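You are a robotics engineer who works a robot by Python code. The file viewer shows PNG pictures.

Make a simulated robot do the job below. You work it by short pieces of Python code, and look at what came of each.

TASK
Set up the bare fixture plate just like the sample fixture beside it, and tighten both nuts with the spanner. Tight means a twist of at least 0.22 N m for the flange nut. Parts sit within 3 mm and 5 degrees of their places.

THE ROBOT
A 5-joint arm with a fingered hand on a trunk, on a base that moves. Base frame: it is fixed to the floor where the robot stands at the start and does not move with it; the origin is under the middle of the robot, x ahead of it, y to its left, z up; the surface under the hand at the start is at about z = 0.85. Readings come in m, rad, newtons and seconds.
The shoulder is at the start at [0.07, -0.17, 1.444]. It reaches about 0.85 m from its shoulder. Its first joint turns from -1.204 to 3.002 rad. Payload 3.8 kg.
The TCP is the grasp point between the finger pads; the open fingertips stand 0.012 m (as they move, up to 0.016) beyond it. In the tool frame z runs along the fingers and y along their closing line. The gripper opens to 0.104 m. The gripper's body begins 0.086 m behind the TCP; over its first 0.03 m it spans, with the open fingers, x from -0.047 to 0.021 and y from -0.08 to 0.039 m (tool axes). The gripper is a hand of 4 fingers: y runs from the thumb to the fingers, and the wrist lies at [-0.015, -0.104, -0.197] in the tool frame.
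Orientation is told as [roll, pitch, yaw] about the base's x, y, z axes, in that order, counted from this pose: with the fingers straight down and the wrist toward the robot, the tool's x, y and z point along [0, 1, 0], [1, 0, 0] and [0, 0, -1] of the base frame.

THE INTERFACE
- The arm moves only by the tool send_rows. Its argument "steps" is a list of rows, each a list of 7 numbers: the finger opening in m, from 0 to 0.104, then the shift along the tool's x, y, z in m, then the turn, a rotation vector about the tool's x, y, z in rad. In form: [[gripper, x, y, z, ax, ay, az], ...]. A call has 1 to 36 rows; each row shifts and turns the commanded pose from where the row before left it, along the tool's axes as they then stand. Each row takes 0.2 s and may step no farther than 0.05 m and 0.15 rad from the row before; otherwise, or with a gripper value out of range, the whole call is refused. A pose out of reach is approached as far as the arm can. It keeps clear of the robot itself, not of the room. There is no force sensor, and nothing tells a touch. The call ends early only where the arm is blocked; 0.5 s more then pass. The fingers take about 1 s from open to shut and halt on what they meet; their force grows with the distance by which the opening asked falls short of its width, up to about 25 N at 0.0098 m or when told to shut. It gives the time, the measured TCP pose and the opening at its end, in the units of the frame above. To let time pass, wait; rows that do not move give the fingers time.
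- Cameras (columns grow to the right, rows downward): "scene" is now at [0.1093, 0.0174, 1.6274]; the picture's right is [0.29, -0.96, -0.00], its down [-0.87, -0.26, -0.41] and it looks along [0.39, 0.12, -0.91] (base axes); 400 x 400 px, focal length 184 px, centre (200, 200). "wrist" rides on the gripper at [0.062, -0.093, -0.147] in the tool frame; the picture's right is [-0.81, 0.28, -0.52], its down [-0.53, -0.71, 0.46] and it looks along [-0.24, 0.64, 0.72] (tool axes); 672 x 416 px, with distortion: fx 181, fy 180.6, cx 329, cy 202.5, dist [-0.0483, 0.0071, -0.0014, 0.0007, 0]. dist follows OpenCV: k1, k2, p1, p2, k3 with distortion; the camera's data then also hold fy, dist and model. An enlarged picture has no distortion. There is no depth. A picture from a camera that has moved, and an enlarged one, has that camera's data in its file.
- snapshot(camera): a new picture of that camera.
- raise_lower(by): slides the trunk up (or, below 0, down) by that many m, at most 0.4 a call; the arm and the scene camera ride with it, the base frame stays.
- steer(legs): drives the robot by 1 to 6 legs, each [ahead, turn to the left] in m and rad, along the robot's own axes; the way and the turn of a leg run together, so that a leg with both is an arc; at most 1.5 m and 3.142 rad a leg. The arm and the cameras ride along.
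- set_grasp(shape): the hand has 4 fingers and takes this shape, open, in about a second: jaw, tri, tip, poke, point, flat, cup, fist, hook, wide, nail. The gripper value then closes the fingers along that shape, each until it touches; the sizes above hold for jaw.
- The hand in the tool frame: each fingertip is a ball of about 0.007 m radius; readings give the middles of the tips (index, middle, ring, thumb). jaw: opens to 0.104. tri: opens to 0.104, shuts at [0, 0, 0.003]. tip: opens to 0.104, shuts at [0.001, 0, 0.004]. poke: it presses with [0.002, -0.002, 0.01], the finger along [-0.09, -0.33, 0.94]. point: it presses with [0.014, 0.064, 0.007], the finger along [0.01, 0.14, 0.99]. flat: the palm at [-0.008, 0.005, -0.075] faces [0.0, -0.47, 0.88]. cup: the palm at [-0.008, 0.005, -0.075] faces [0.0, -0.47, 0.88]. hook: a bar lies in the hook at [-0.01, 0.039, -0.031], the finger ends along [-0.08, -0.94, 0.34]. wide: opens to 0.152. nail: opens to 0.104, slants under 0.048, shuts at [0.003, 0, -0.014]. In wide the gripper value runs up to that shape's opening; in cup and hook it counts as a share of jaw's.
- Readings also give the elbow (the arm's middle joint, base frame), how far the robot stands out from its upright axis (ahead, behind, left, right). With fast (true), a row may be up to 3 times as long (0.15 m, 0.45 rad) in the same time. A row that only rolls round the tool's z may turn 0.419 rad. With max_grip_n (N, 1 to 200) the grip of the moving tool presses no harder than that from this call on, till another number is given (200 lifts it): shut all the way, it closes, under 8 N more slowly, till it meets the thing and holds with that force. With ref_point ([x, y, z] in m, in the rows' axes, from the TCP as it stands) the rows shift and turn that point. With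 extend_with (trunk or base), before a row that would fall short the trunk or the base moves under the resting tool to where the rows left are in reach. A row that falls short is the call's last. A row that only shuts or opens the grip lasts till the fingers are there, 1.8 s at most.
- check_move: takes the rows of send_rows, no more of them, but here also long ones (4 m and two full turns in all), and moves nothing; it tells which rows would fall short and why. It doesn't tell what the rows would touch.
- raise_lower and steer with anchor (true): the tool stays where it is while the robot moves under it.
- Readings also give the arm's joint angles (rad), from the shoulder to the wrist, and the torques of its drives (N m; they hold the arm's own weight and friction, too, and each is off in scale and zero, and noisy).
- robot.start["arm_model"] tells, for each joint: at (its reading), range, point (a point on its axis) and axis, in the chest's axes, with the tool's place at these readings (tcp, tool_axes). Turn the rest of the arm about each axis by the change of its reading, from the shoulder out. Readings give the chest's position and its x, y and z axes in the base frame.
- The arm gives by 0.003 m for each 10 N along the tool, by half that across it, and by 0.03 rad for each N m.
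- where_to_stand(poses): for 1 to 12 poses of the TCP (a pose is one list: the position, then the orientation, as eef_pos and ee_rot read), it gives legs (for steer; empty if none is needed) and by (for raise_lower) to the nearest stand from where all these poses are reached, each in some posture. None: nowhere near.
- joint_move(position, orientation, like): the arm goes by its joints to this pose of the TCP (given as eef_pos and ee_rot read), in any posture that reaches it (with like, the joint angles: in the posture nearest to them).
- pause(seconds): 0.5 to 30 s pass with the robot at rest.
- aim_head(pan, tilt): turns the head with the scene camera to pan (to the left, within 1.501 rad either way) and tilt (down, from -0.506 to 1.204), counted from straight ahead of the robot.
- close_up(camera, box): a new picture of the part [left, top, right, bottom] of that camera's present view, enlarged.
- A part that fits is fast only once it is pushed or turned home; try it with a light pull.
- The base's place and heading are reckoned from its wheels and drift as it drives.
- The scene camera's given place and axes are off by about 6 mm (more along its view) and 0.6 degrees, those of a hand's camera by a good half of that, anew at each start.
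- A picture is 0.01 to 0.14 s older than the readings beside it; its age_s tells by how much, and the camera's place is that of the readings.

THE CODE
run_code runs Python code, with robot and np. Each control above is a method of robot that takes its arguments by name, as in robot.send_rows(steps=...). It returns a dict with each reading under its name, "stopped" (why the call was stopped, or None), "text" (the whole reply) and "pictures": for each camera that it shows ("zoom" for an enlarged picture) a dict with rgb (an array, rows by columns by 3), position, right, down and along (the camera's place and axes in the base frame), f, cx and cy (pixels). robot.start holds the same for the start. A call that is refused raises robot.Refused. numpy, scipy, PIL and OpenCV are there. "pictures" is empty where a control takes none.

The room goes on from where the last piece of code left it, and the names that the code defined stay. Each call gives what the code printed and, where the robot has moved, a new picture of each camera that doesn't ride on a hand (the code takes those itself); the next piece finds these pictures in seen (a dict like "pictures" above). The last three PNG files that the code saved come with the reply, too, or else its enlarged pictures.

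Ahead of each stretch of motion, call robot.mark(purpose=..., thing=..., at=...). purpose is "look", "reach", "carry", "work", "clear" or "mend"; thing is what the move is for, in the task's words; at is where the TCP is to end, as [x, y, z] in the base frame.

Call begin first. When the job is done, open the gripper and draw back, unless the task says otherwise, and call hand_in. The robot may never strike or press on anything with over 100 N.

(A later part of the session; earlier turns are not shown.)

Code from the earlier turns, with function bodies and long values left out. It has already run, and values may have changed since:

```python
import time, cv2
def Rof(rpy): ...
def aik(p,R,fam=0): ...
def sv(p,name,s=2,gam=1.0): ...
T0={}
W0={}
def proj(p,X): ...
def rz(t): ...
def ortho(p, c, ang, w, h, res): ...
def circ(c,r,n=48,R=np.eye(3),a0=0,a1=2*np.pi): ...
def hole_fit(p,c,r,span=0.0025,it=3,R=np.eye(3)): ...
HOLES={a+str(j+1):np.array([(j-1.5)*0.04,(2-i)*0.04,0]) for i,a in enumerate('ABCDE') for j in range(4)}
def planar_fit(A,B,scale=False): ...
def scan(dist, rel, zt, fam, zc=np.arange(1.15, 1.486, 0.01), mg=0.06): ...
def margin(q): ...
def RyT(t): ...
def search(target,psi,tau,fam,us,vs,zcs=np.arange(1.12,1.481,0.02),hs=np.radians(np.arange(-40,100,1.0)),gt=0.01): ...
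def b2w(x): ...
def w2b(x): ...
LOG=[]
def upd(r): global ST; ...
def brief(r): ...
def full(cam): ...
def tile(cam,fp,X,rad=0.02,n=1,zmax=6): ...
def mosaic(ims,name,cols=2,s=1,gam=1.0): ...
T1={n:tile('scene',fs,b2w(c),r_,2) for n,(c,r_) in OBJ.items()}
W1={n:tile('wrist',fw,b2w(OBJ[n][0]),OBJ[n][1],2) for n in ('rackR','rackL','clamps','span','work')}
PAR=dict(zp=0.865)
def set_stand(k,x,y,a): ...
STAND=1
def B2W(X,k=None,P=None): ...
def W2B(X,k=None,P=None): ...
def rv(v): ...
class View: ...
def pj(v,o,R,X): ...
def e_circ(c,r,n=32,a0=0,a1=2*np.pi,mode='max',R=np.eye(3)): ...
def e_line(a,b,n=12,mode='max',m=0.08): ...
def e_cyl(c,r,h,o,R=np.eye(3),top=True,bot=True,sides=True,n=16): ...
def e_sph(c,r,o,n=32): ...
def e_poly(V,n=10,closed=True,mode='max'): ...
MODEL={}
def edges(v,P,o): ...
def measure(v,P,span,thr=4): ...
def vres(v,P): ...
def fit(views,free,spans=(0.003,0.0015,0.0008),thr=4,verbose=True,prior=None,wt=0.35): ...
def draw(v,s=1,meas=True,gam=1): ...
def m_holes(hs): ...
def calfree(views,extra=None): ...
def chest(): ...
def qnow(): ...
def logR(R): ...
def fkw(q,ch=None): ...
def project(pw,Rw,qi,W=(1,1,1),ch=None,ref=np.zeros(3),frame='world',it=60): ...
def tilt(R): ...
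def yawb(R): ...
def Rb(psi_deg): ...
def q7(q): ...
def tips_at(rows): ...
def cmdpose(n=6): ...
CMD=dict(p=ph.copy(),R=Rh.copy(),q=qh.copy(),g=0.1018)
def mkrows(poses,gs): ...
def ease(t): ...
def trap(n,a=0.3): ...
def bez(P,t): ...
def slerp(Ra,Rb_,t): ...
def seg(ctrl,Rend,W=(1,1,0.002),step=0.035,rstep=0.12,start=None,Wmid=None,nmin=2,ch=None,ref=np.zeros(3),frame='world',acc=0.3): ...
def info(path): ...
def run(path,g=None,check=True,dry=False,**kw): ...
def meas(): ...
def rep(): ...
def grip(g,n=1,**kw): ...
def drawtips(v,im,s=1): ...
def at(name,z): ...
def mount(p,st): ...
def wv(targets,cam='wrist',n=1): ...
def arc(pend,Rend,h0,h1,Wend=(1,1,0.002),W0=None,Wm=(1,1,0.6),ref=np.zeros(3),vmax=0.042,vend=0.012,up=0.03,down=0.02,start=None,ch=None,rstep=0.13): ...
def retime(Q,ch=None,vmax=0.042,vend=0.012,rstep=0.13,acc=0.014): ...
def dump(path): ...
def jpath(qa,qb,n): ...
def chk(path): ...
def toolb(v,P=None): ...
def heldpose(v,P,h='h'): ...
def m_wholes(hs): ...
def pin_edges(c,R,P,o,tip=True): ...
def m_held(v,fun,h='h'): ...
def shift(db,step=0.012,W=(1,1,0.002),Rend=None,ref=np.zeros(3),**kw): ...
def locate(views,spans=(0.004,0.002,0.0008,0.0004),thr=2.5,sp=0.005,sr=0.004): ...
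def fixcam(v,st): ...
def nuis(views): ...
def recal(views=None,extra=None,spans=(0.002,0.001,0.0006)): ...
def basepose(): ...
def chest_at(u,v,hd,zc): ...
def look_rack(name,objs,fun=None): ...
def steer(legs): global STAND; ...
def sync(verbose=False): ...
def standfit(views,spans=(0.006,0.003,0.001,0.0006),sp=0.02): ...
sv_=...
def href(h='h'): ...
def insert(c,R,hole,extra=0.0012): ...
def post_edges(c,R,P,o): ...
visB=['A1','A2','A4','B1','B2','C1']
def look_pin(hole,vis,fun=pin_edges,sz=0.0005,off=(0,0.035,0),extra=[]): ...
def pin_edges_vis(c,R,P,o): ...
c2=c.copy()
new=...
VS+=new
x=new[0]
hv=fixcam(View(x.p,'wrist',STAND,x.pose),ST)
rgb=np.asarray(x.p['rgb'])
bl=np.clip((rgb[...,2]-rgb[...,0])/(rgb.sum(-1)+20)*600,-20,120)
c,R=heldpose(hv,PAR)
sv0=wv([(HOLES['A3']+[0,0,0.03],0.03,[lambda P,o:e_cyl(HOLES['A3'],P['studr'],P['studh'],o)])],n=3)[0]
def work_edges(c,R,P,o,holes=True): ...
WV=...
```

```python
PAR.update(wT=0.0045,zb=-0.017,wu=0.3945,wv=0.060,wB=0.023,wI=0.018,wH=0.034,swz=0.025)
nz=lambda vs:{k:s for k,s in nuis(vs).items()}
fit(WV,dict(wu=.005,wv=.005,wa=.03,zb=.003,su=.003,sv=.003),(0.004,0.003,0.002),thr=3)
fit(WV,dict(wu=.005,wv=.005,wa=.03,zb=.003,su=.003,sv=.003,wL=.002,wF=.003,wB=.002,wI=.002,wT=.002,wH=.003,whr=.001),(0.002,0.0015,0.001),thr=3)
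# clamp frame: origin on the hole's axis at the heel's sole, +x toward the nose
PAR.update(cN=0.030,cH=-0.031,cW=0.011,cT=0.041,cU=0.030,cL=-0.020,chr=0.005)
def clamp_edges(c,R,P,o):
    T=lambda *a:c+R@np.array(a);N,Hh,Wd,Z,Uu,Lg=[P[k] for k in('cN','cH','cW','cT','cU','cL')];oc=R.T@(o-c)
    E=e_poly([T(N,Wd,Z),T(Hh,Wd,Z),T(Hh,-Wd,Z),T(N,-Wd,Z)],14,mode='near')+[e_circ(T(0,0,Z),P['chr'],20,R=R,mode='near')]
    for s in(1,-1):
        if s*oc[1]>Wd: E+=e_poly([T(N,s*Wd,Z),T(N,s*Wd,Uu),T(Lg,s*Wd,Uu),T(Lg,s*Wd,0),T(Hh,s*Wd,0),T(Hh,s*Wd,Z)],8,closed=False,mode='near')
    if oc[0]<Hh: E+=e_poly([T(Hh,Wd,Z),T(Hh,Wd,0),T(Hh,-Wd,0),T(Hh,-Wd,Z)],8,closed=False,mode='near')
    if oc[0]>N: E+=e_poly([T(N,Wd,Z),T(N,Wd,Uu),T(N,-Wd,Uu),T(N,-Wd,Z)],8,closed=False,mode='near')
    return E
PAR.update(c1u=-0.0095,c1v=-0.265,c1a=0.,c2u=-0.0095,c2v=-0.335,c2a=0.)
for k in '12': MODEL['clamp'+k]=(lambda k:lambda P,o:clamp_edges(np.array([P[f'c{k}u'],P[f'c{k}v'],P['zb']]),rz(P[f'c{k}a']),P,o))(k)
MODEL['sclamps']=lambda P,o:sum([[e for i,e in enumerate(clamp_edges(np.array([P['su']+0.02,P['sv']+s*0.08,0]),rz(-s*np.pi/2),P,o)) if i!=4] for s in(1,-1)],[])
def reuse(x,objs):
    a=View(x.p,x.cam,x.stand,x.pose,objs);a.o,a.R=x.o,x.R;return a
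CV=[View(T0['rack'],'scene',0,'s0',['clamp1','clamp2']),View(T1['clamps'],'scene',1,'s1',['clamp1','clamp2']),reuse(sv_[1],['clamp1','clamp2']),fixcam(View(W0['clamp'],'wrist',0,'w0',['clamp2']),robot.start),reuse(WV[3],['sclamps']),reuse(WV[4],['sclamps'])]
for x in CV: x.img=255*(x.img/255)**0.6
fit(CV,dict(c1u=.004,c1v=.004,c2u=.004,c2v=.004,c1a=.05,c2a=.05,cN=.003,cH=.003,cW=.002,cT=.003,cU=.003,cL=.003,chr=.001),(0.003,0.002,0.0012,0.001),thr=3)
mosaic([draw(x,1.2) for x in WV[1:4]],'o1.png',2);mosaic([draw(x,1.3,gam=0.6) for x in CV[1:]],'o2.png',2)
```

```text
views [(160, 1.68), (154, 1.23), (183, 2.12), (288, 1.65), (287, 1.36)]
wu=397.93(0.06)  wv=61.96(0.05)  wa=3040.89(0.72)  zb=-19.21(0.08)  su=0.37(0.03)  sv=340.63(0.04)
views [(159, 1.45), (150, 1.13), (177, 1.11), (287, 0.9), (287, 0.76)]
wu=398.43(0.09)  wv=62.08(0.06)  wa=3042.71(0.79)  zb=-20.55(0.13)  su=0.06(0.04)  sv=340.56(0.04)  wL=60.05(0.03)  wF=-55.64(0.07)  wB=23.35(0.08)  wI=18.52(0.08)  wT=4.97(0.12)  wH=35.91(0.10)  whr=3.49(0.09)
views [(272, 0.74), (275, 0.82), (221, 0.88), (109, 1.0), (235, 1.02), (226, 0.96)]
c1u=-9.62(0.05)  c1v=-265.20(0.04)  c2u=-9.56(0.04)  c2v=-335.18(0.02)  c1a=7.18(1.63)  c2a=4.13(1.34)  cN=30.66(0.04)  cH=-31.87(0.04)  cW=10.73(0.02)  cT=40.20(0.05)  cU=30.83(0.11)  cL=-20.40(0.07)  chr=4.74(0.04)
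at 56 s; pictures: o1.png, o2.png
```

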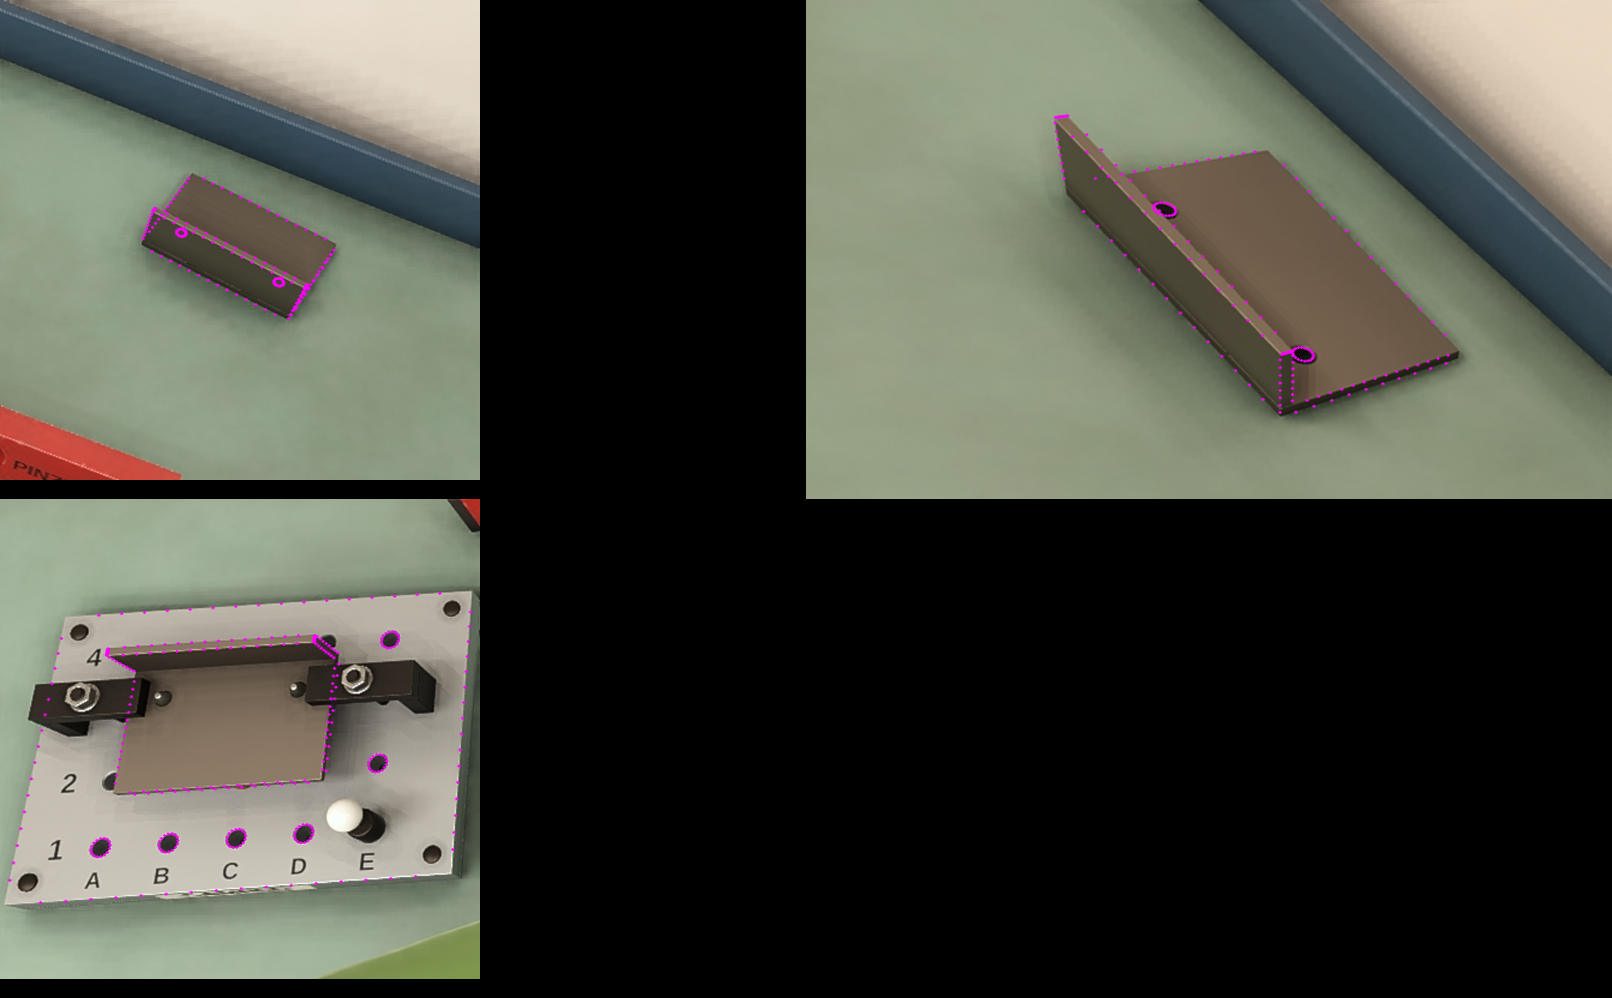

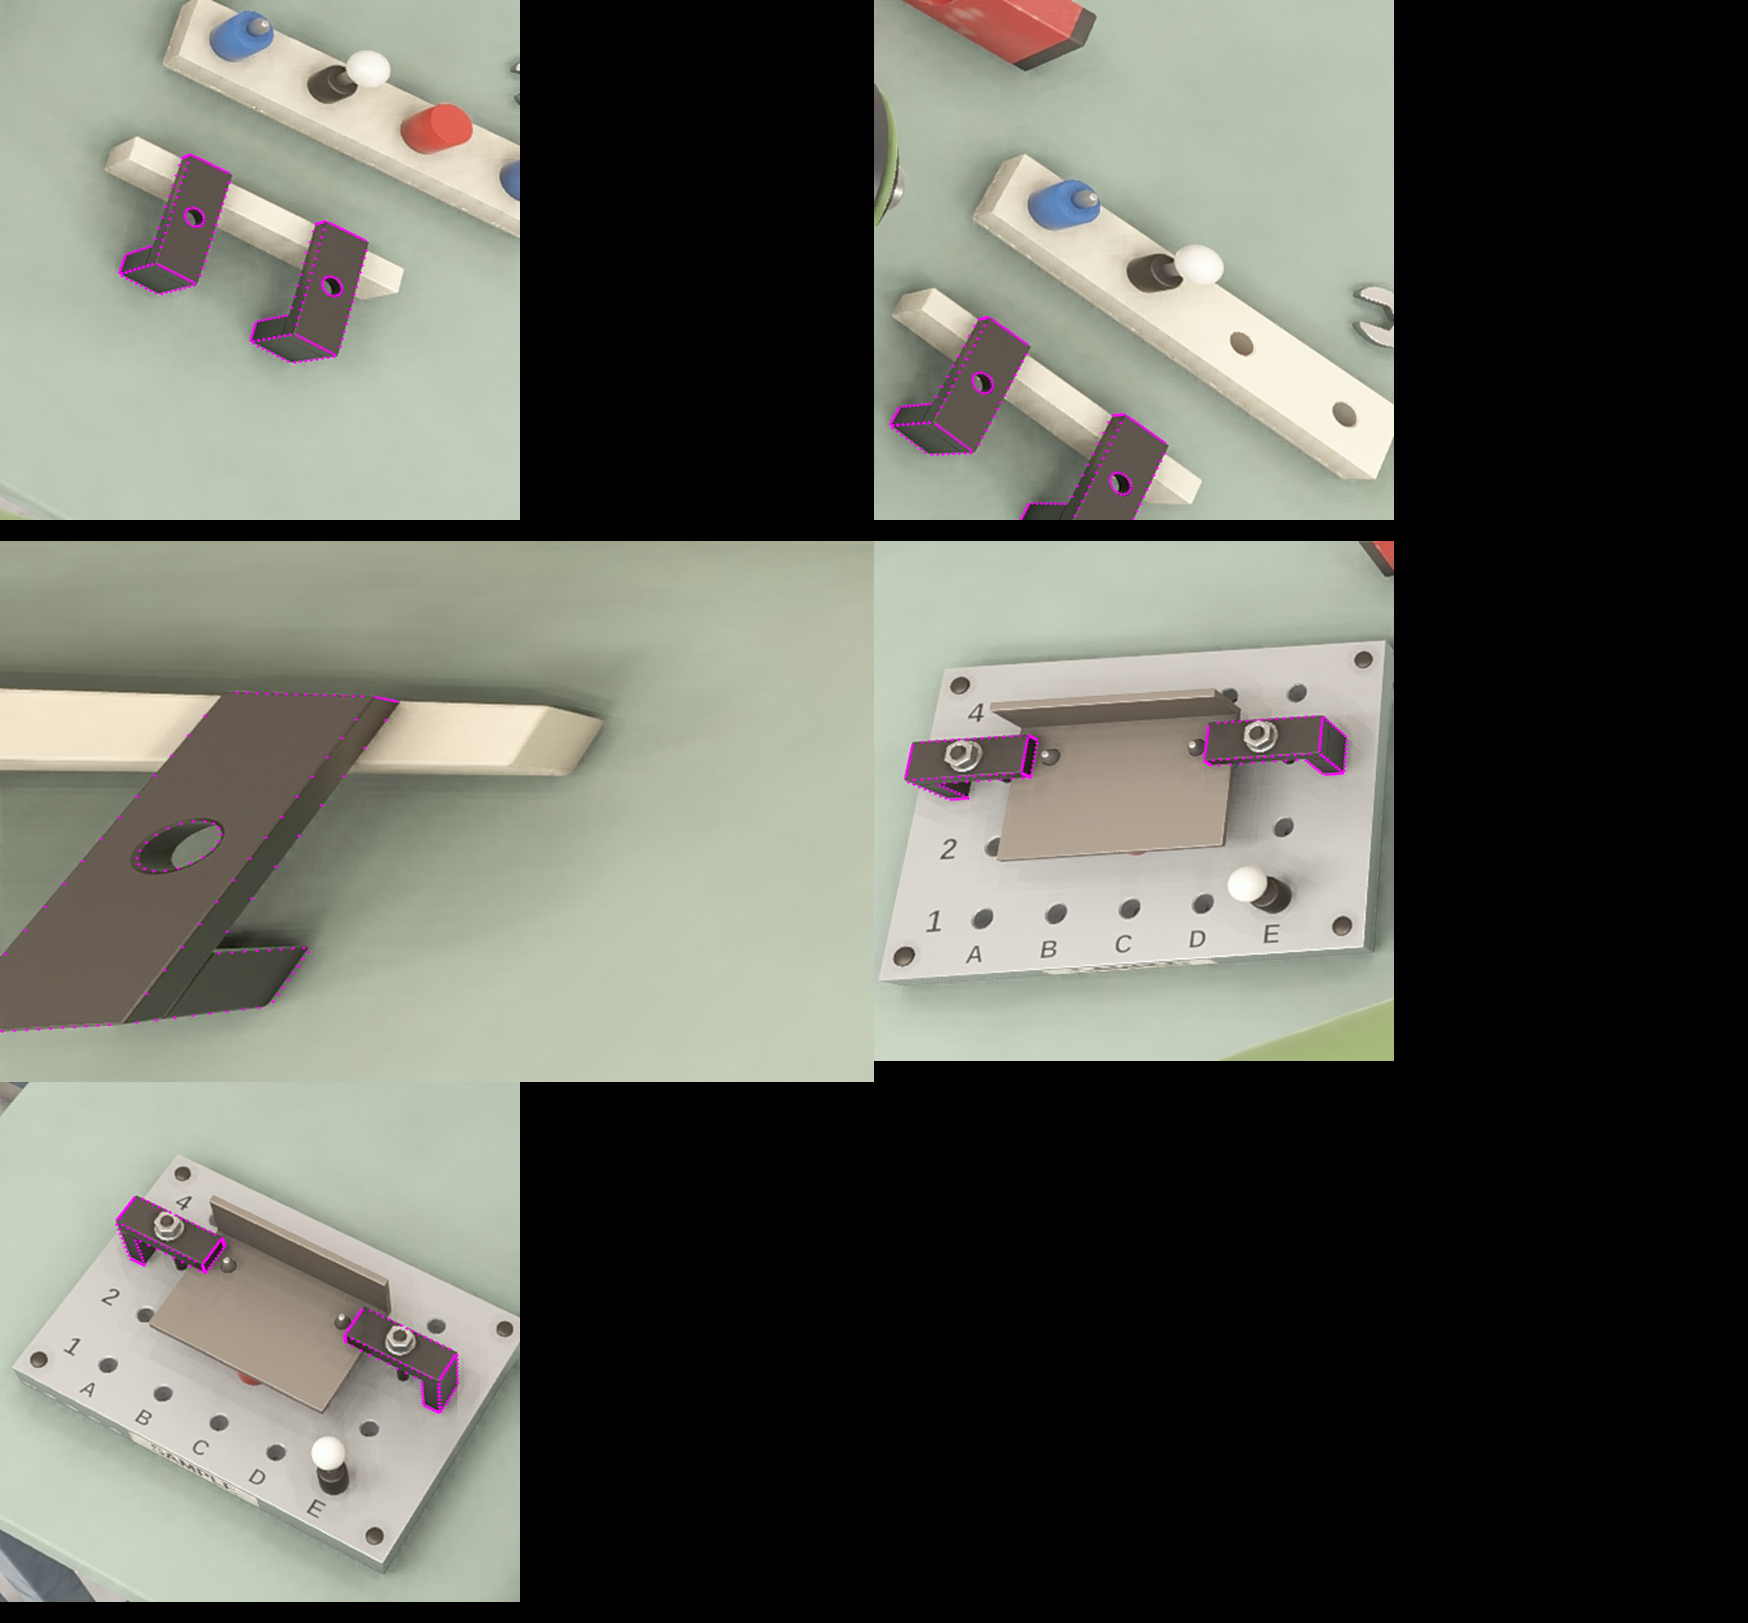

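```python
def marg2(q):
    m=np.minimum(margin(q),q[...,2]-0.3)
    lim=np.interp(q[...,0],[-0.45,-0.3,0.4,0.7],[0.0,-0.15,-0.17,-0.23]);return np.minimum(m,(q[...,1]-lim)*1.5)
def search(target,psi,tau,fam,us,vs,zcs=np.arange(1.155,1.456,0.02),hs=np.radians(np.arange(-40,110,1.0)),gt=0.012,Rg=None):
    best=[];Rw=Rof([0,0,psi])@(RyT(tau) if Rg is None else Rg);RH=np.array([rz(-h) for h in hs]);Rr=RH@Rw
    for u in us:
        for v_ in vs:
            P=(RH@np.array([target[0]-u,target[1]-v_,0]))[None]+np.array([0,0,1.])*(target[2]+PAR['zp']-zcs)[:,None,None]
            q,g,ok=aik(P,np.broadcast_to(Rr,(len(zcs),)+Rr.shape),fam)
            m=marg2(q);good=ok&(np.abs(g)<gt)
            if good.any():
                k=np.unravel_index(np.argmax(np.where(good,m,-9)),m.shape)
                best.append((round(float(m[k]),2),round(float(u),3),round(float(v_),3),round(float(np.degrees(hs[k[1]]))),round(float(zcs[k[0]]),3),q[k].round(2).tolist()))
    best.sort(reverse=True);return best
for fam in (0,1):
  for tau in ((0,10,20,30) if fam==0 else (0,-10,-20,-30)):
    for v_ in ((-0.1,0,0.1,0.2,0.3,0.4) if fam==0 else (0,-0.1,-0.2,-0.3)):
        b=search([0.041,0,0.052],np.pi,np.radians(tau),fam,np.arange(-0.55,-0.335,0.01),[v_])
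        if b and b[0][0]>0.05: print(fam,tau,b[0])
```

```text
0 0 (0.13, -0.38, 0.4, -5, 1.455, [0.71, 0.28, 0.52, -1.87, 2.79])
0 10 (0.12, -0.44, 0.0, 14, 1.455, [0.77, -0.12, 0.45, -1.89, -2.72])
0 10 (0.08, -0.46, 0.1, 12, 1.455, [0.74, 0.01, 0.52, -1.93, -2.88])
0 10 (0.1, -0.47, 0.4, 10, 1.395, [0.83, 0.48, 0.4, -1.88, 2.91])
0 20 (0.1, -0.4, -0.1, 26, 1.455, [0.75, -0.15, 0.43, -1.9, -2.42])
0 20 (0.08, -0.45, 0.0, 24, 1.455, [0.75, -0.0, 0.46, -1.93, -2.6])
0 20 (0.09, -0.48, 0.1, 23, 1.455, [0.74, 0.15, 0.46, -1.92, -2.77])
0 20 (0.08, -0.48, 0.2, 20, 1.455, [0.67, 0.26, 0.55, -1.93, -2.92])
0 30 (0.06, -0.39, -0.1, 33, 1.455, [0.74, -0.09, 0.41, -1.95, -2.29])
0 30 (0.09, -0.49, 0.1, 33, 1.455, [0.72, 0.28, 0.39, -1.91, -2.66])
0 30 (0.09, -0.49, 0.2, 29, 1.455, [0.63, 0.37, 0.5, -1.92, -2.8])
0 30 (0.08, -0.47, 0.3, 25, 1.455, [0.52, 0.46, 0.61, -1.91, -2.93])
1 0 (0.12, -0.34, -0.2, 65, 1.275, [-1.03, 2.41, 1.92, 0.63, 0.59])
1 0 (0.2, -0.36, -0.3, 74, 1.235, [-0.95, 2.36, 1.72, 0.84, 0.73])
1 -10 (0.12, -0.34, -0.1, 50, 1.275, [-1.03, 2.44, 2.06, 0.53, 0.29])
1 -10 (0.21, -0.34, -0.2, 62, 1.255, [-0.95, 2.36, 2.0, 0.56, 0.46])
1 -10 (0.27, -0.34, -0.3, 73, 1.235, [-0.88, 2.29, 1.87, 0.65, 0.61])
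1 -20 (0.15, -0.54, 0.0, 38, 1.175, [-0.99, 2.41, 1.31, 1.36, 0.03])
1 -20 (0.24, -0.55, -0.1, 49, 1.155, [-0.92, 2.33, 1.29, 1.35, 0.18])
1 -20 (0.3, -0.34, -0.2, 60, 1.235, [-0.86, 2.25, 2.08, 0.51, 0.32])
1 -20 (0.37, -0.34, -0.3, 71, 1.215, [-0.78, 2.2, 1.96, 0.57, 0.49])
1 -30 (0.26, -0.53, 0.0, 38, 1.155, [-0.89, 2.3, 1.38, 1.35, -0.06])
1 -30 (0.34, -0.52, -0.1, 48, 1.155, [-0.81, 2.22, 1.48, 1.22, 0.09])
1 -30 (0.39, -0.49, -0.2, 57, 1.155, [-0.75, 2.18, 1.58, 1.07, 0.22])
1 -30 (0.43, -0.4, -0.3, 67, 1.175, [-0.7, 2.14, 1.83, 0.73, 0.36])
at 56 s; pictures: none, as the robot has not moved
```

```python
wa=np.degrees(PAR['wa'])-180
gpos=np.array([PAR['wu'],PAR['wv'],PAR['zb']])+rz(PAR['wa'])@[0.021,0,0.027];print(gpos,wa)
for tau in (8,12):
  print('tau',tau)
  for u in (-0.42,-0.40,-0.38,-0.36):
    for zc in (1.445,1.41,1.37,1.33):
        b=search(gpos,np.radians(wa),np.radians(tau),0,[u],[-0.018+(u+0.4236)*0.42],zcs=np.array([zc]),hs=np.radians(np.arange(0,70,0.25)),gt=0.004)
        if b:print('  pick',b[0])
  for u in (-0.45,-0.44,-0.43,-0.42,-0.41,-0.40):
    for v_ in (-0.02,0.02):
      for zc in (1.455,):
        b=search([0.041,0,0.052],np.pi,np.radians(tau),0,[u],[v_],zcs=np.array([zc]),hs=np.radians(np.arange(0,40,0.25)),gt=0.004)
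        if b:print('  place',b[0])
```

```text
[0.3775 0.0642 0.0064] -5.665812871516636
tau 8
  pick (-0.03, -0.42, -0.016, 39, 1.37, [0.89, 0.37, 0.27, -0.57, 0.6])
  pick (0.29, -0.42, -0.016, 36, 1.33, [0.82, 0.33, 0.59, -0.81, 0.59])
  pick (0.31, -0.4, -0.008, 36, 1.37, [0.73, 0.33, 0.61, -0.74, 0.63])
  pick (0.49, -0.4, -0.008, 34, 1.33, [0.72, 0.3, 0.79, -0.91, 0.6])
  pick (0.29, -0.38, 0.0, 37, 1.41, [0.66, 0.33, 0.59, -0.66, 0.66])
  pick (0.5, -0.38, 0.0, 34, 1.37, [0.63, 0.31, 0.8, -0.84, 0.64])
  pick (0.65, -0.38, 0.0, 32, 1.33, [0.64, 0.29, 0.95, -0.98, 0.61])
  pick (0.28, -0.36, 0.009, 38, 1.445, [0.58, 0.35, 0.58, -0.58, 0.71])
  pick (0.49, -0.36, 0.009, 36, 1.41, [0.55, 0.32, 0.79, -0.75, 0.68])
  pick (0.65, -0.36, 0.009, 33, 1.37, [0.55, 0.3, 0.95, -0.9, 0.65])
  pick (0.68, -0.36, 0.009, 31, 1.33, [0.56, 0.28, 1.08, -1.04, 0.62])
  place (0.08, -0.44, 0.02, 12, 1.455, [0.73, -0.11, 0.54, -1.93, -2.78])
  place (0.1, -0.43, -0.02, 14, 1.455, [0.74, -0.16, 0.51, -1.91, -2.71])
  place (0.01, -0.43, 0.02, 13, 1.455, [0.65, -0.11, 0.69, -2.0, -2.77])
  place (0.03, -0.42, -0.02, 14, 1.455, [0.66, -0.16, 0.66, -1.97, -2.71])
tau 12
  pick (0.02, -0.42, -0.016, 29, 1.33, [0.97, 0.22, 0.32, -0.63, 0.54])
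  pick (0.04, -0.4, -0.008, 29, 1.37, [0.88, 0.22, 0.34, -0.57, 0.56])
  pick (0.34, -0.4, -0.008, 27, 1.33, [0.81, 0.19, 0.64, -0.8, 0.55])
  pick (-0.06, -0.38, 0.0, 30, 1.41, [0.85, 0.22, 0.24, -0.45, 0.57])
  pick (0.35, -0.38, 0.0, 27, 1.37, [0.73, 0.19, 0.65, -0.73, 0.57])
  pick (0.54, -0.38, 0.0, 26, 1.33, [0.71, 0.18, 0.84, -0.89, 0.55])
  pick (0.32, -0.36, 0.009, 28, 1.41, [0.67, 0.2, 0.62, -0.64, 0.59])
  pick (0.54, -0.36, 0.009, 26, 1.37, [0.63, 0.18, 0.84, -0.82, 0.57])
  pick (0.57, -0.36, 0.009, 25, 1.33, [0.63, 0.17, 0.99, -0.96, 0.55])
  place (0.11, -0.45, 0.02, 16, 1.455, [0.77, -0.07, 0.46, -1.9, -2.73])
  place (0.07, -0.44, -0.02, 17, 1.455, [0.81, -0.12, 0.37, -1.85, -2.67])
  place (0.03, -0.44, 0.02, 16, 1.455, [0.68, -0.06, 0.63, -1.98, -2.73])
  place (0.06, -0.43, -0.02, 17, 1.455, [0.7, -0.12, 0.57, -1.95, -2.66])
at 56 s; pictures: none, as the robot has not moved
```

```python
TAU=np.radians(10);b,hd=basepose();print(b,hd)
def arc_end(b,hd,a,t):
    h=np.radians(hd);L=a*(np.sinc(t/2/np.pi));return np.array([b[0]+L*np.cos(h+t/2),b[1]+L*np.sin(h+t/2)]),hd+np.degrees(t)
gpos[2]=0.009
for a in (0.075,0.085):
  for t in np.radians([8,9,10,11,12]):
    e,h2=arc_end(b,hd,a,t);ch=chest_at(*e,h2,1.4434)
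    q=project(B2W(gpos),Rb(wa)@RyT(TAU),[0.6,0.3,0.7,-0.6,0.65],(1,1,1),ch);R_=fkw(q,ch)[1]
    print(a,round(np.degrees(t)),e,round(h2,1),q.round(2),np.degrees(logR((Rb(wa)@RyT(TAU)).T@R_)).round(1))
```

```text
[-0.4239 -0.0174  0.5779] 23.06657244565793
0.075 8 [-0.3571  0.0167] 31.1 [ 0.68  0.25  0.45 -0.51  0.6 ] [ 0.2  0.3 -0.2]
0.075 9 [-0.3574  0.0173] 32.1 [ 0.66  0.26  0.5  -0.53  0.62] [-0. -0.  0.]
0.075 10 [-0.3578  0.0178] 33.1 [ 0.63  0.28  0.54 -0.55  0.64] [-0.2 -0.3  0.2]
0.075 11 [-0.3581  0.0184] 34.1 [ 0.61  0.3   0.57 -0.57  0.66] [-0.4 -0.5  0.4]
0.075 12 [-0.3584  0.019 ] 35.1 [ 0.58  0.31  0.6  -0.58  0.68] [-0.7 -0.8  0.5]
0.085 8 [-0.3482  0.0212] 31.1 [ 0.6   0.25  0.6  -0.58  0.62] [ 0.1  0.1 -0. ]
0.085 9 [-0.3486  0.0219] 32.1 [ 0.58  0.27  0.63 -0.6   0.64] [-0.2 -0.2  0.1]
0.085 10 [-0.3489  0.0225] 33.1 [ 0.56  0.28  0.66 -0.61  0.66] [-0.4 -0.4  0.3]
0.085 11 [-0.3493  0.0232] 34.1 [ 0.54  0.3   0.69 -0.62  0.68] [-0.6 -0.7  0.5]
0.085 12 [-0.3497  0.0238] 35.1 [ 0.52  0.32  0.71 -0.63  0.7 ] [-0.9 -0.9  0.6]
at 56 s; pictures: none, as the robot has not moved
```

```python
robot.mark(purpose='clear',thing='second blue locating pin',at=(CMD['p']+[0,0,0.05]).round(3).tolist())
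grip(0.04)
A_,T_=0.085,np.radians(8.5);e,h2=arc_end(b,hd,A_,T_)
hov=gpos+[0,0,0.07];old=b+rz(-T_)@(hov-[e[0],e[1],0]);old[2]=hov[2]
Rg=Rb(wa-8.5)@RyT(TAU)
path=arc(B2W(old),Rg,0.15,0.04,Wend=(1,1,1),W0=(1,1,0.002),up=0.025,down=0.0,Wm=(1,1,1));info(path);dump(path)
run(path,dry=True)
```

```text
t 56.9 bench mm [20.1 41.5 20.1] err mm [ 0.6  0.6 -0.6] rot err [-1. -4.  1.] yaw 28.3 tilt 0.3 open 0.0402 chest z 1.4439 tq [3.99, -0.98, 5.24, 0.62, 0.08]
tips [[9.2, 26.4, 4.1], [-9.7, 26.9, 4.0], [-24.2, -7.1, -57.3], [0.3, -28.1, 2.9]]
rows 13 margin 0.32 maxtilt 9.0 end [ 0.3004 -0.0826  0.079 ] yaw -15.0 tilt 9.0 q [ 0.49  0.29  1.04 -0.92  0.66]
[19.5 40.9 31.1] yaw 28 tilt 0.0 [-0.17 -0.08  1.8  -1.   -0.13]
[20.2 40.6 49.8] yaw 28 tilt 0.2 [-0.17 -0.08  1.87 -1.06 -0.13]
[25.3 38.3 76.2] yaw 27 tilt 1.1 [-0.15 -0.08  1.95 -1.15 -0.09]
[ 44.7  29.8 104. ] yaw 22 tilt 2.2 [-0.1  -0.03  2.   -1.24  0.01]
[ 79.3  14.6 120.8] yaw 17 tilt 2.7 [-0.02  0.04  1.97 -1.29  0.14]
[117.3  -2.1 127.1] yaw 11 tilt 3.4 [ 0.06  0.11  1.9  -1.29  0.27]
[155.7 -19.  127.8] yaw 4 tilt 4.4 [ 0.13  0.17  1.8  -1.27  0.38]
[194.  -35.8 124.8] yaw -2 tilt 5.5 [ 0.21  0.22  1.67 -1.23  0.49]
[231.8 -52.4 118.7] yaw -7 tilt 6.7 [ 0.29  0.25  1.51 -1.17  0.57]
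[263.3 -66.2 110.6] yaw -11 tilt 7.5 [ 0.37  0.28  1.35 -1.1   0.62]
[286.3 -76.4 101. ] yaw -13 tilt 8.1 [ 0.44  0.29  1.21 -1.03  0.64]
[298.9 -81.9  89. ] yaw -15 tilt 8.6 [ 0.48  0.29  1.09 -0.96  0.65]
[300.4 -82.6  79. ] yaw -15 tilt 9.0 [ 0.49  0.29  1.04 -0.92  0.66]
in reach
at 57 s; pictures: scene
```

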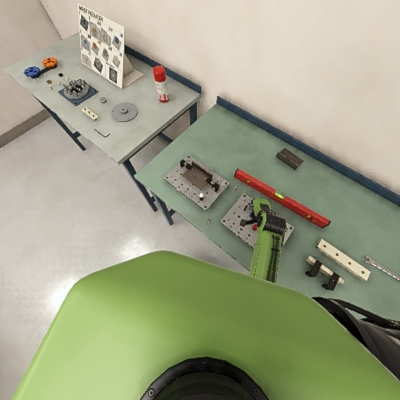

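```python
robot.mark(purpose='reach',thing='angle workpiece',at=B2W(gpos).round(3).tolist())
run(path,0.036,check=False)
steer([[A_,float(T_)]])
PAR.update(zb=-0.020,wT=0.005,whr=0.0045)
for n,h in dict(pB='B3',pD='D3',pC='C2').items(): MODEL[n]=(lambda h:lambda P,o:e_cyl(HOLES[h],P['pinr'],P['pinh'],o))(h)
s_=wv([([0,0.0,0],0.13,[m_holes(['A1','A2','A4','B1','B2','C1','D1']),'plate']),([0,0.34,0.015],0.13,['sholes'])],'scene')
w_=wv([([0.395,0.062,-0.005],0.075,['work'])])
standfit(s_)
mosaic([draw(x) for x in s_+w_],'o1.png',2);sv(full('wrist'),'o2.png',1.3)
```

```text
t 60.0 bench mm [299.7 -79.9  79.5] err mm [-0.7  2.7  0.5] rot err [ 4.  1. -1.] yaw -15.1 tilt 9.2 open 0.0371 chest z 1.4439 tq [12.34, 4.88, 5.06, 0.54, 0.07]
cmd vs model [-0.1 -0.2 -0.1] q diff [ 0.009  0.001 -0.015  0.008 -0.002] fit 0.53
base (array([-0.3512,  0.02  ,  0.578 ]), np.float64(31.46865132118751))
t 61.7 bench mm [375.3  62.7  79.4] err mm [-1.2 -0.4  0.9] rot err [ 0. -1. -1.] yaw -6.7 tilt 9.1 open 0.0371 chest z 1.4441 tq [12.45, 4.96, 5.27, 0.65, 0.1]
stand change [-0.8 -2.3 -0.7] med [0.78, 0.94] {'s26': [0.0, -0.3, -0.7, -0.7, 0.3, -0.2]}
at 62 s; pictures: scene, o1.png, o2.png
```

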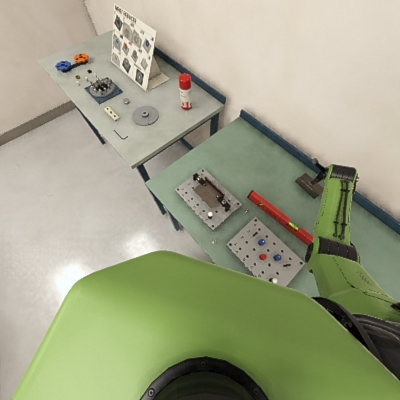

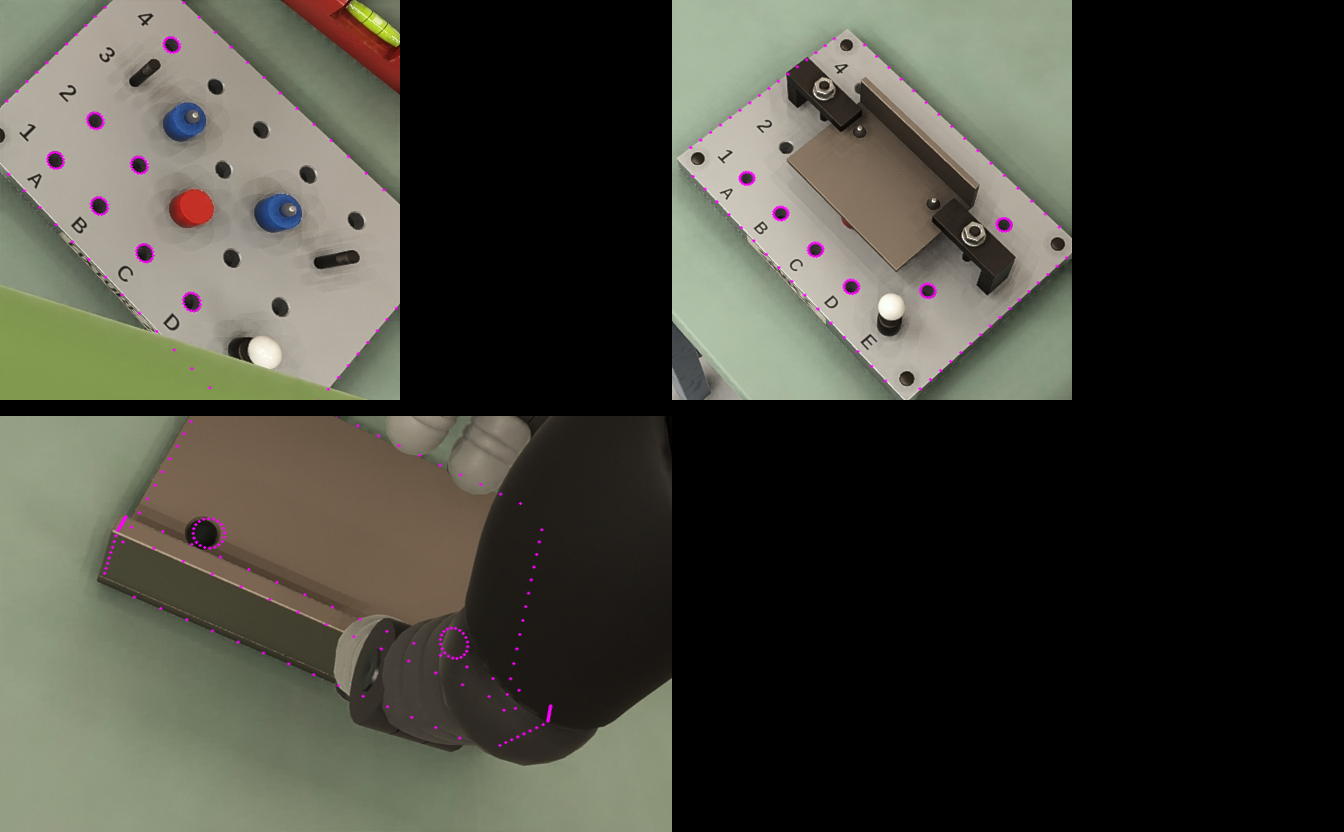

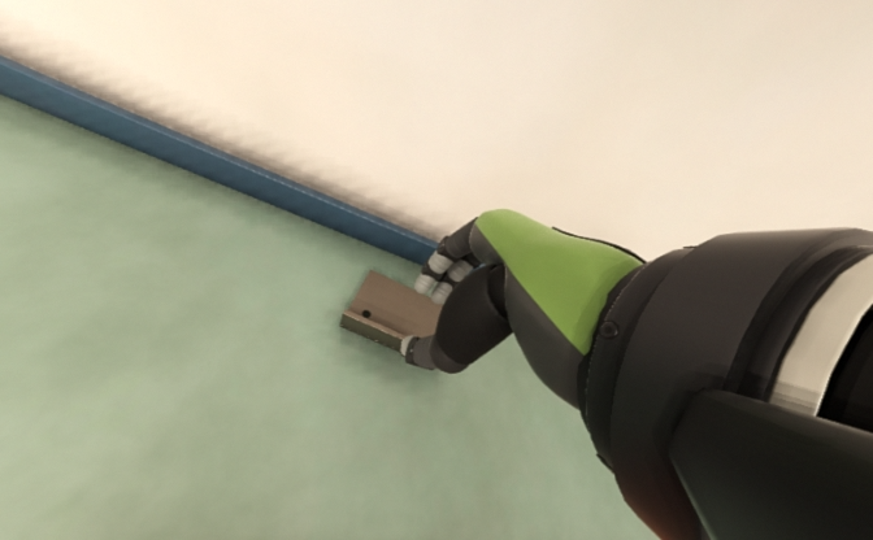

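```python
_measure=measure
def measure(v,P,span,thr=4):
    _measure(v,P,span,thr)
    if getattr(v,'keep',None):
        o,R=v.camb(P);X,_,_=edges(v,P,o);m=list(v.m);m[2]=m[2]&v.keep(v,X);v.m=tuple(m)
def keep_side(xmin):
    def k(v,X):
        p_,R_=v.toolb();return ((X-p_)@R_)[:,0]>xmin
    return k
w_=wv([([0.405,0.09,-0.005],0.06,['work'])]);w_[0].keep=keep_side(0.012)
locate(w_,spans=(0.004,0.003,0.0015,0.0008),sp=0.002,sr=0.004)
fit(w_+WV[:3],dict(wu=.002,wv=.002,wa=.01,wB=.001,wI=.001,wH=.001,whr=.001,whd=.0003,wF=.001,**{f'n{w_[0].pose}_{k}':.002 for k in range(6)}),(0.0015,0.0008),thr=3)
sv(draw(w_[0],1.8,gam=0.8),'o1.png',1)
tb,Rt=w_[0].toolb();off=tb-W2B(CMD['p']);print(off)
wa=np.degrees(PAR['wa'])-180
gpos=np.array([PAR['wu'],PAR['wv'],PAR['zb']])+rz(PAR['wa'])@[0.021,0,0.029]
path=seg([B2W(gpos-off*[1,1,0.5]+[0,0,0.03]),B2W(gpos-off*[1,1,0.5])],Rb(wa)@RyT(TAU),W=(1,1,1.5),step=0.025);info(path);dump(path);print(np.degrees(logR((Rb(wa)@RyT(TAU)).T@path[-1][1])))
```

```text
med [0.79] tool by vision [377.26  63.98  78.95] -reading [ 0.48 -0.82 -0.43] -cmd [-0.74 -1.23  0.49]
views [(66, 0.67), (157, 1.4), (153, 1.0), (172, 1.28)]
wu=397.25(0.08)  wv=62.06(0.04)  wa=3041.95(0.74)  wB=22.24(0.09)  wI=17.38(0.10)  wH=35.39(0.09)  whr=4.63(0.05)  whd=40.37(0.08)  wF=-56.44(0.12)
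[-0.001  -0.0013  0.0004]
rows 4 margin 0.55 maxtilt 10.0 end [0.3773 0.0655 0.0088] yaw -5.7 tilt 10.0 q [ 0.61  0.26  0.59 -0.58  0.63]
[377.8  65.3  66.3] yaw -6 tilt 9.2 [ 0.51  0.28  0.97 -0.86  0.66]
[377.5  65.4  43.6] yaw -6 tilt 9.5 [ 0.53  0.27  0.85 -0.76  0.65]
[377.4  65.5  21. ] yaw -6 tilt 9.9 [ 0.57  0.26  0.7  -0.65  0.64]
[377.3  65.5   8.8] yaw -6 tilt 10.0 [ 0.61  0.26  0.59 -0.58  0.63]
[ 0.0316  0.0435 -0.0107]
at 62 s; pictures: o1.png
```

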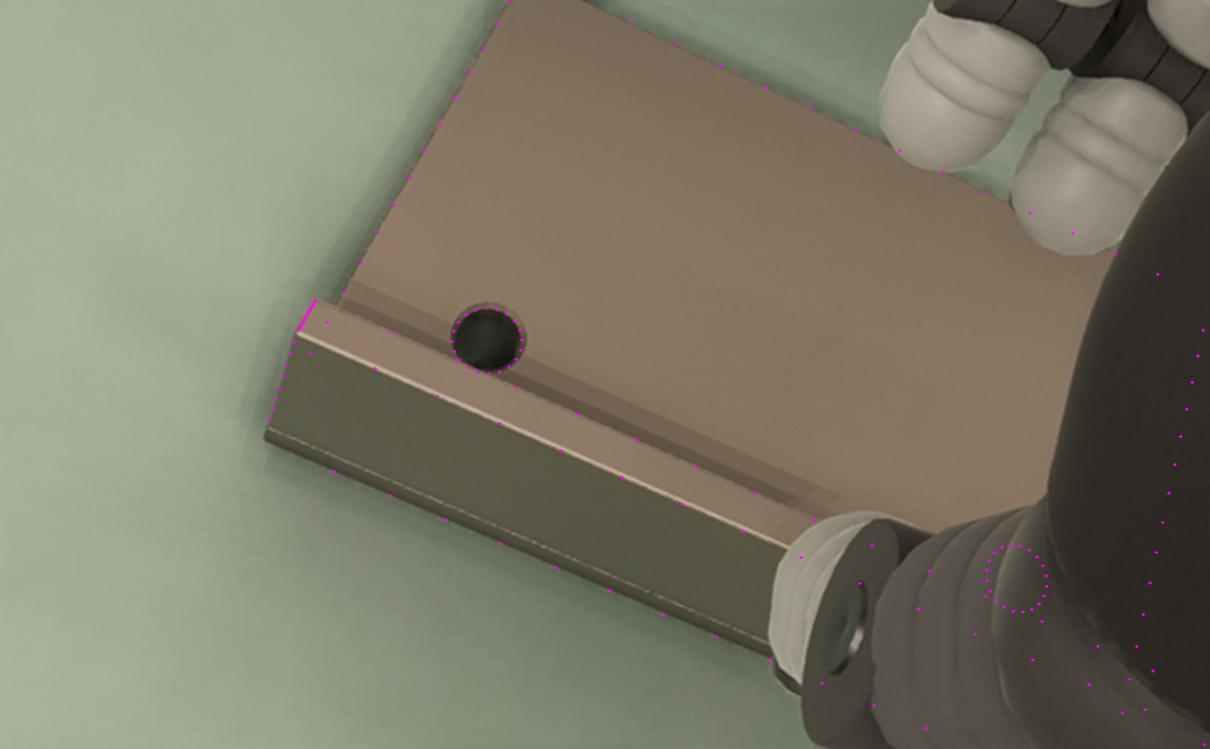

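```python
gpos=np.array([PAR['wu'],PAR['wv'],PAR['zb']])+rz(PAR['wa'])@[0.019,0,0.029]
path=seg([B2W(gpos-off*[1,1,0.5]+[0,0,0.03]),B2W(gpos-off*[1,1,0.5])],Rb(wa)@RyT(TAU),W=(1,1,1.5),step=0.022);info(path)
run(path,0.03)
w_=wv([([0.405,0.09,-0.005],0.06,['work'])]);w_[0].keep=keep_side(0.014)
locate(w_,spans=(0.003,0.0015,0.0008),sp=0.002,sr=0.003);wpre=w_[0]
tb,Rt=wpre.toolb();print('flange mid in tool',Rt.T@(np.array([PAR['wu'],PAR['wv'],PAR['zb']])+rz(PAR['wa'])@[0.0198,0,0.029]-tb)*1e3)
grip(0.0,max_grip_n=200)
w_=wv([([0.405,0.09,-0.005],0.06,['work'])]);w_[0].keep=keep_side(0.014)
for k in range(6): PAR[f'n{w_[0].pose}_{k}']=PAR[f'n{wpre.pose}_{k}']
mosaic([draw(wpre,1.4,gam=0.8),draw(w_[0],1.4,gam=0.8)],'o1.png',1)
```

```text
rows 5 margin 0.53 maxtilt 10.0 end [0.3793 0.0653 0.0088] yaw -5.7 tilt 10.0 q [ 0.62  0.26  0.56 -0.56  0.63]
t 63.9 bench mm [380.1  66.1   8.8] err mm [ 0.7  0.8 -0. ] rot err [-2. -1. -1.] yaw -5.8 tilt 9.9 open 0.0296 chest z 1.444 tq [14.07, 3.76, 4.43, 0.73, 0.05]
med [1.12] tool by vision [381.23  65.09   8.07] -reading [ 1.17 -1.04 -0.72] -cmd [ 1.9  -0.2  -0.73]
flange mid in tool [-1.2316 -3.5535 -1.1677]
t 66.0 bench mm [380.8  66.2   9.7] err mm [1.5 0.9 0.9] rot err [-0. -2. -1.] yaw -5.8 tilt 10.0 open 0.0001 chest z 1.444 tq [13.08, 4.09, 4.26, 0.42, 0.06]
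tips [[9.4, 17.4, 3.8], [-7.7, 4.0, 4.9], [-25.1, -8.4, -55.9], [0.6, -3.3, 2.9]]
at 66 s; pictures: scene, o1.png
```

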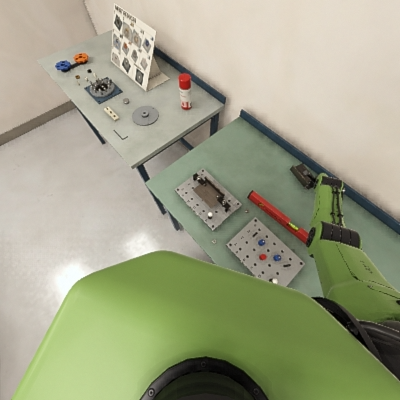

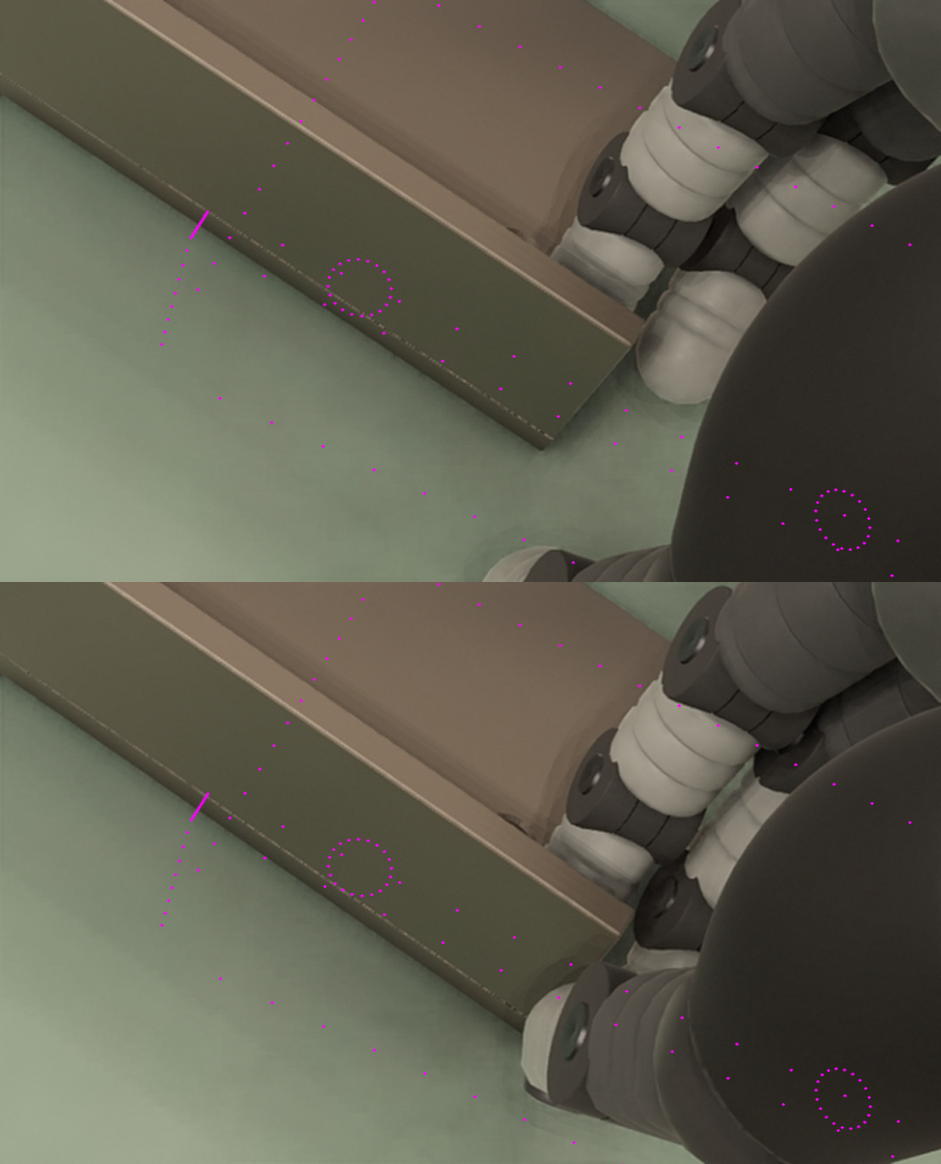

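```python
s2=wv([([0.395,0.08,0.0],0.12,['work'])],'scene',n=2)[0]
sv(drawtips(s2,draw(s2,2.2),2.2),'o1.png',1)
sv(full('wrist'),'o2.png',1.8)
for l in LOG[-4:]: print({k:l[k] for k in ('time','eef_pos','ee_rot','opening','joint angles','robot x, y, heading','chest position','fingertips')})
print(np.array(mkrows([o[:2] for o in path],[0]*len(path)))[1:])
```

```text
{'time': 60.0, 'eef_pos': [0.619, 0.1756, 0.9456], 'ee_rot': [0.16, -0.013, 0.099], 'opening': 0.0371, 'joint angles': [0.494, 0.284, 0.0, 1.037, 0.0, -0.915, 0.663], 'robot x, y, heading': [-0.0797, -0.0224, 0.768], 'chest position': [-0.0792, -0.0233, 1.4439], 'fingertips': [[0.0093, 0.0249, 0.0046], [-0.0088, 0.0256, 0.0037], [-0.0242, -0.0077, -0.0552], [-0.0004, -0.0263, 0.0036]]}
{'time': 61.7, 'eef_pos': [0.639, 0.3357, 0.9455], 'ee_rot': [0.158, -0.013, 0.246], 'opening': 0.0371, 'joint angles': [0.492, 0.284, 0.0, 1.038, 0.0, -0.916, 0.663], 'robot x, y, heading': [-0.0221, 0.039, 0.913], 'chest position': [-0.0249, 0.0376, 1.4441], 'fingertips': [[0.0093, 0.0249, 0.0046], [-0.0088, 0.0256, 0.0037], [-0.0242, -0.0077, -0.0552], [-0.0004, -0.0263, 0.0036]]}
{'time': 63.9, 'eef_pos': [0.6416, 0.3381, 0.8749], 'ee_rot': [0.173, 0.0, 0.262], 'opening': 0.0296, 'joint angles': [0.604, 0.257, 0.0, 0.597, 0.0, -0.579, 0.628], 'robot x, y, heading': [-0.0221, 0.039, 0.913], 'chest position': [-0.0224, 0.0399, 1.444], 'fingertips': [[0.0091, 0.0226, 0.003], [-0.0091, 0.0224, 0.0041], [-0.0242, -0.0077, -0.0552], [-0.0003, -0.023, 0.0023]]}
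{'time': 66.0, 'eef_pos': [0.6423, 0.3384, 0.8758], 'ee_rot': [0.174, -0.002, 0.262], 'opening': 0.0001, 'joint angles': [0.607, 0.257, 0.0, 0.592, 0.0, -0.578, 0.628], 'robot x, y, heading': [-0.0221, 0.039, 0.913], 'chest position': [-0.0222, 0.04, 1.444], 'fingertips': [[0.0094, 0.0174, 0.0038], [-0.0077, 0.004, 0.0049], [-0.0251, -0.0084, -0.0559], [0.0006, -0.0033, 0.0029]]}
[[ 0.     -0.0028  0.0003  0.0176  0.0038  0.0042 -0.0036]
 [ 0.     -0.0029  0.0002  0.0176  0.0038  0.0043 -0.0036]
 [ 0.     -0.003   0.0001  0.0176  0.004   0.0045 -0.0037]
 [ 0.     -0.0014  0.      0.008   0.0019  0.0022 -0.0017]]
at 66 s; pictures: o1.png, o2.png
```

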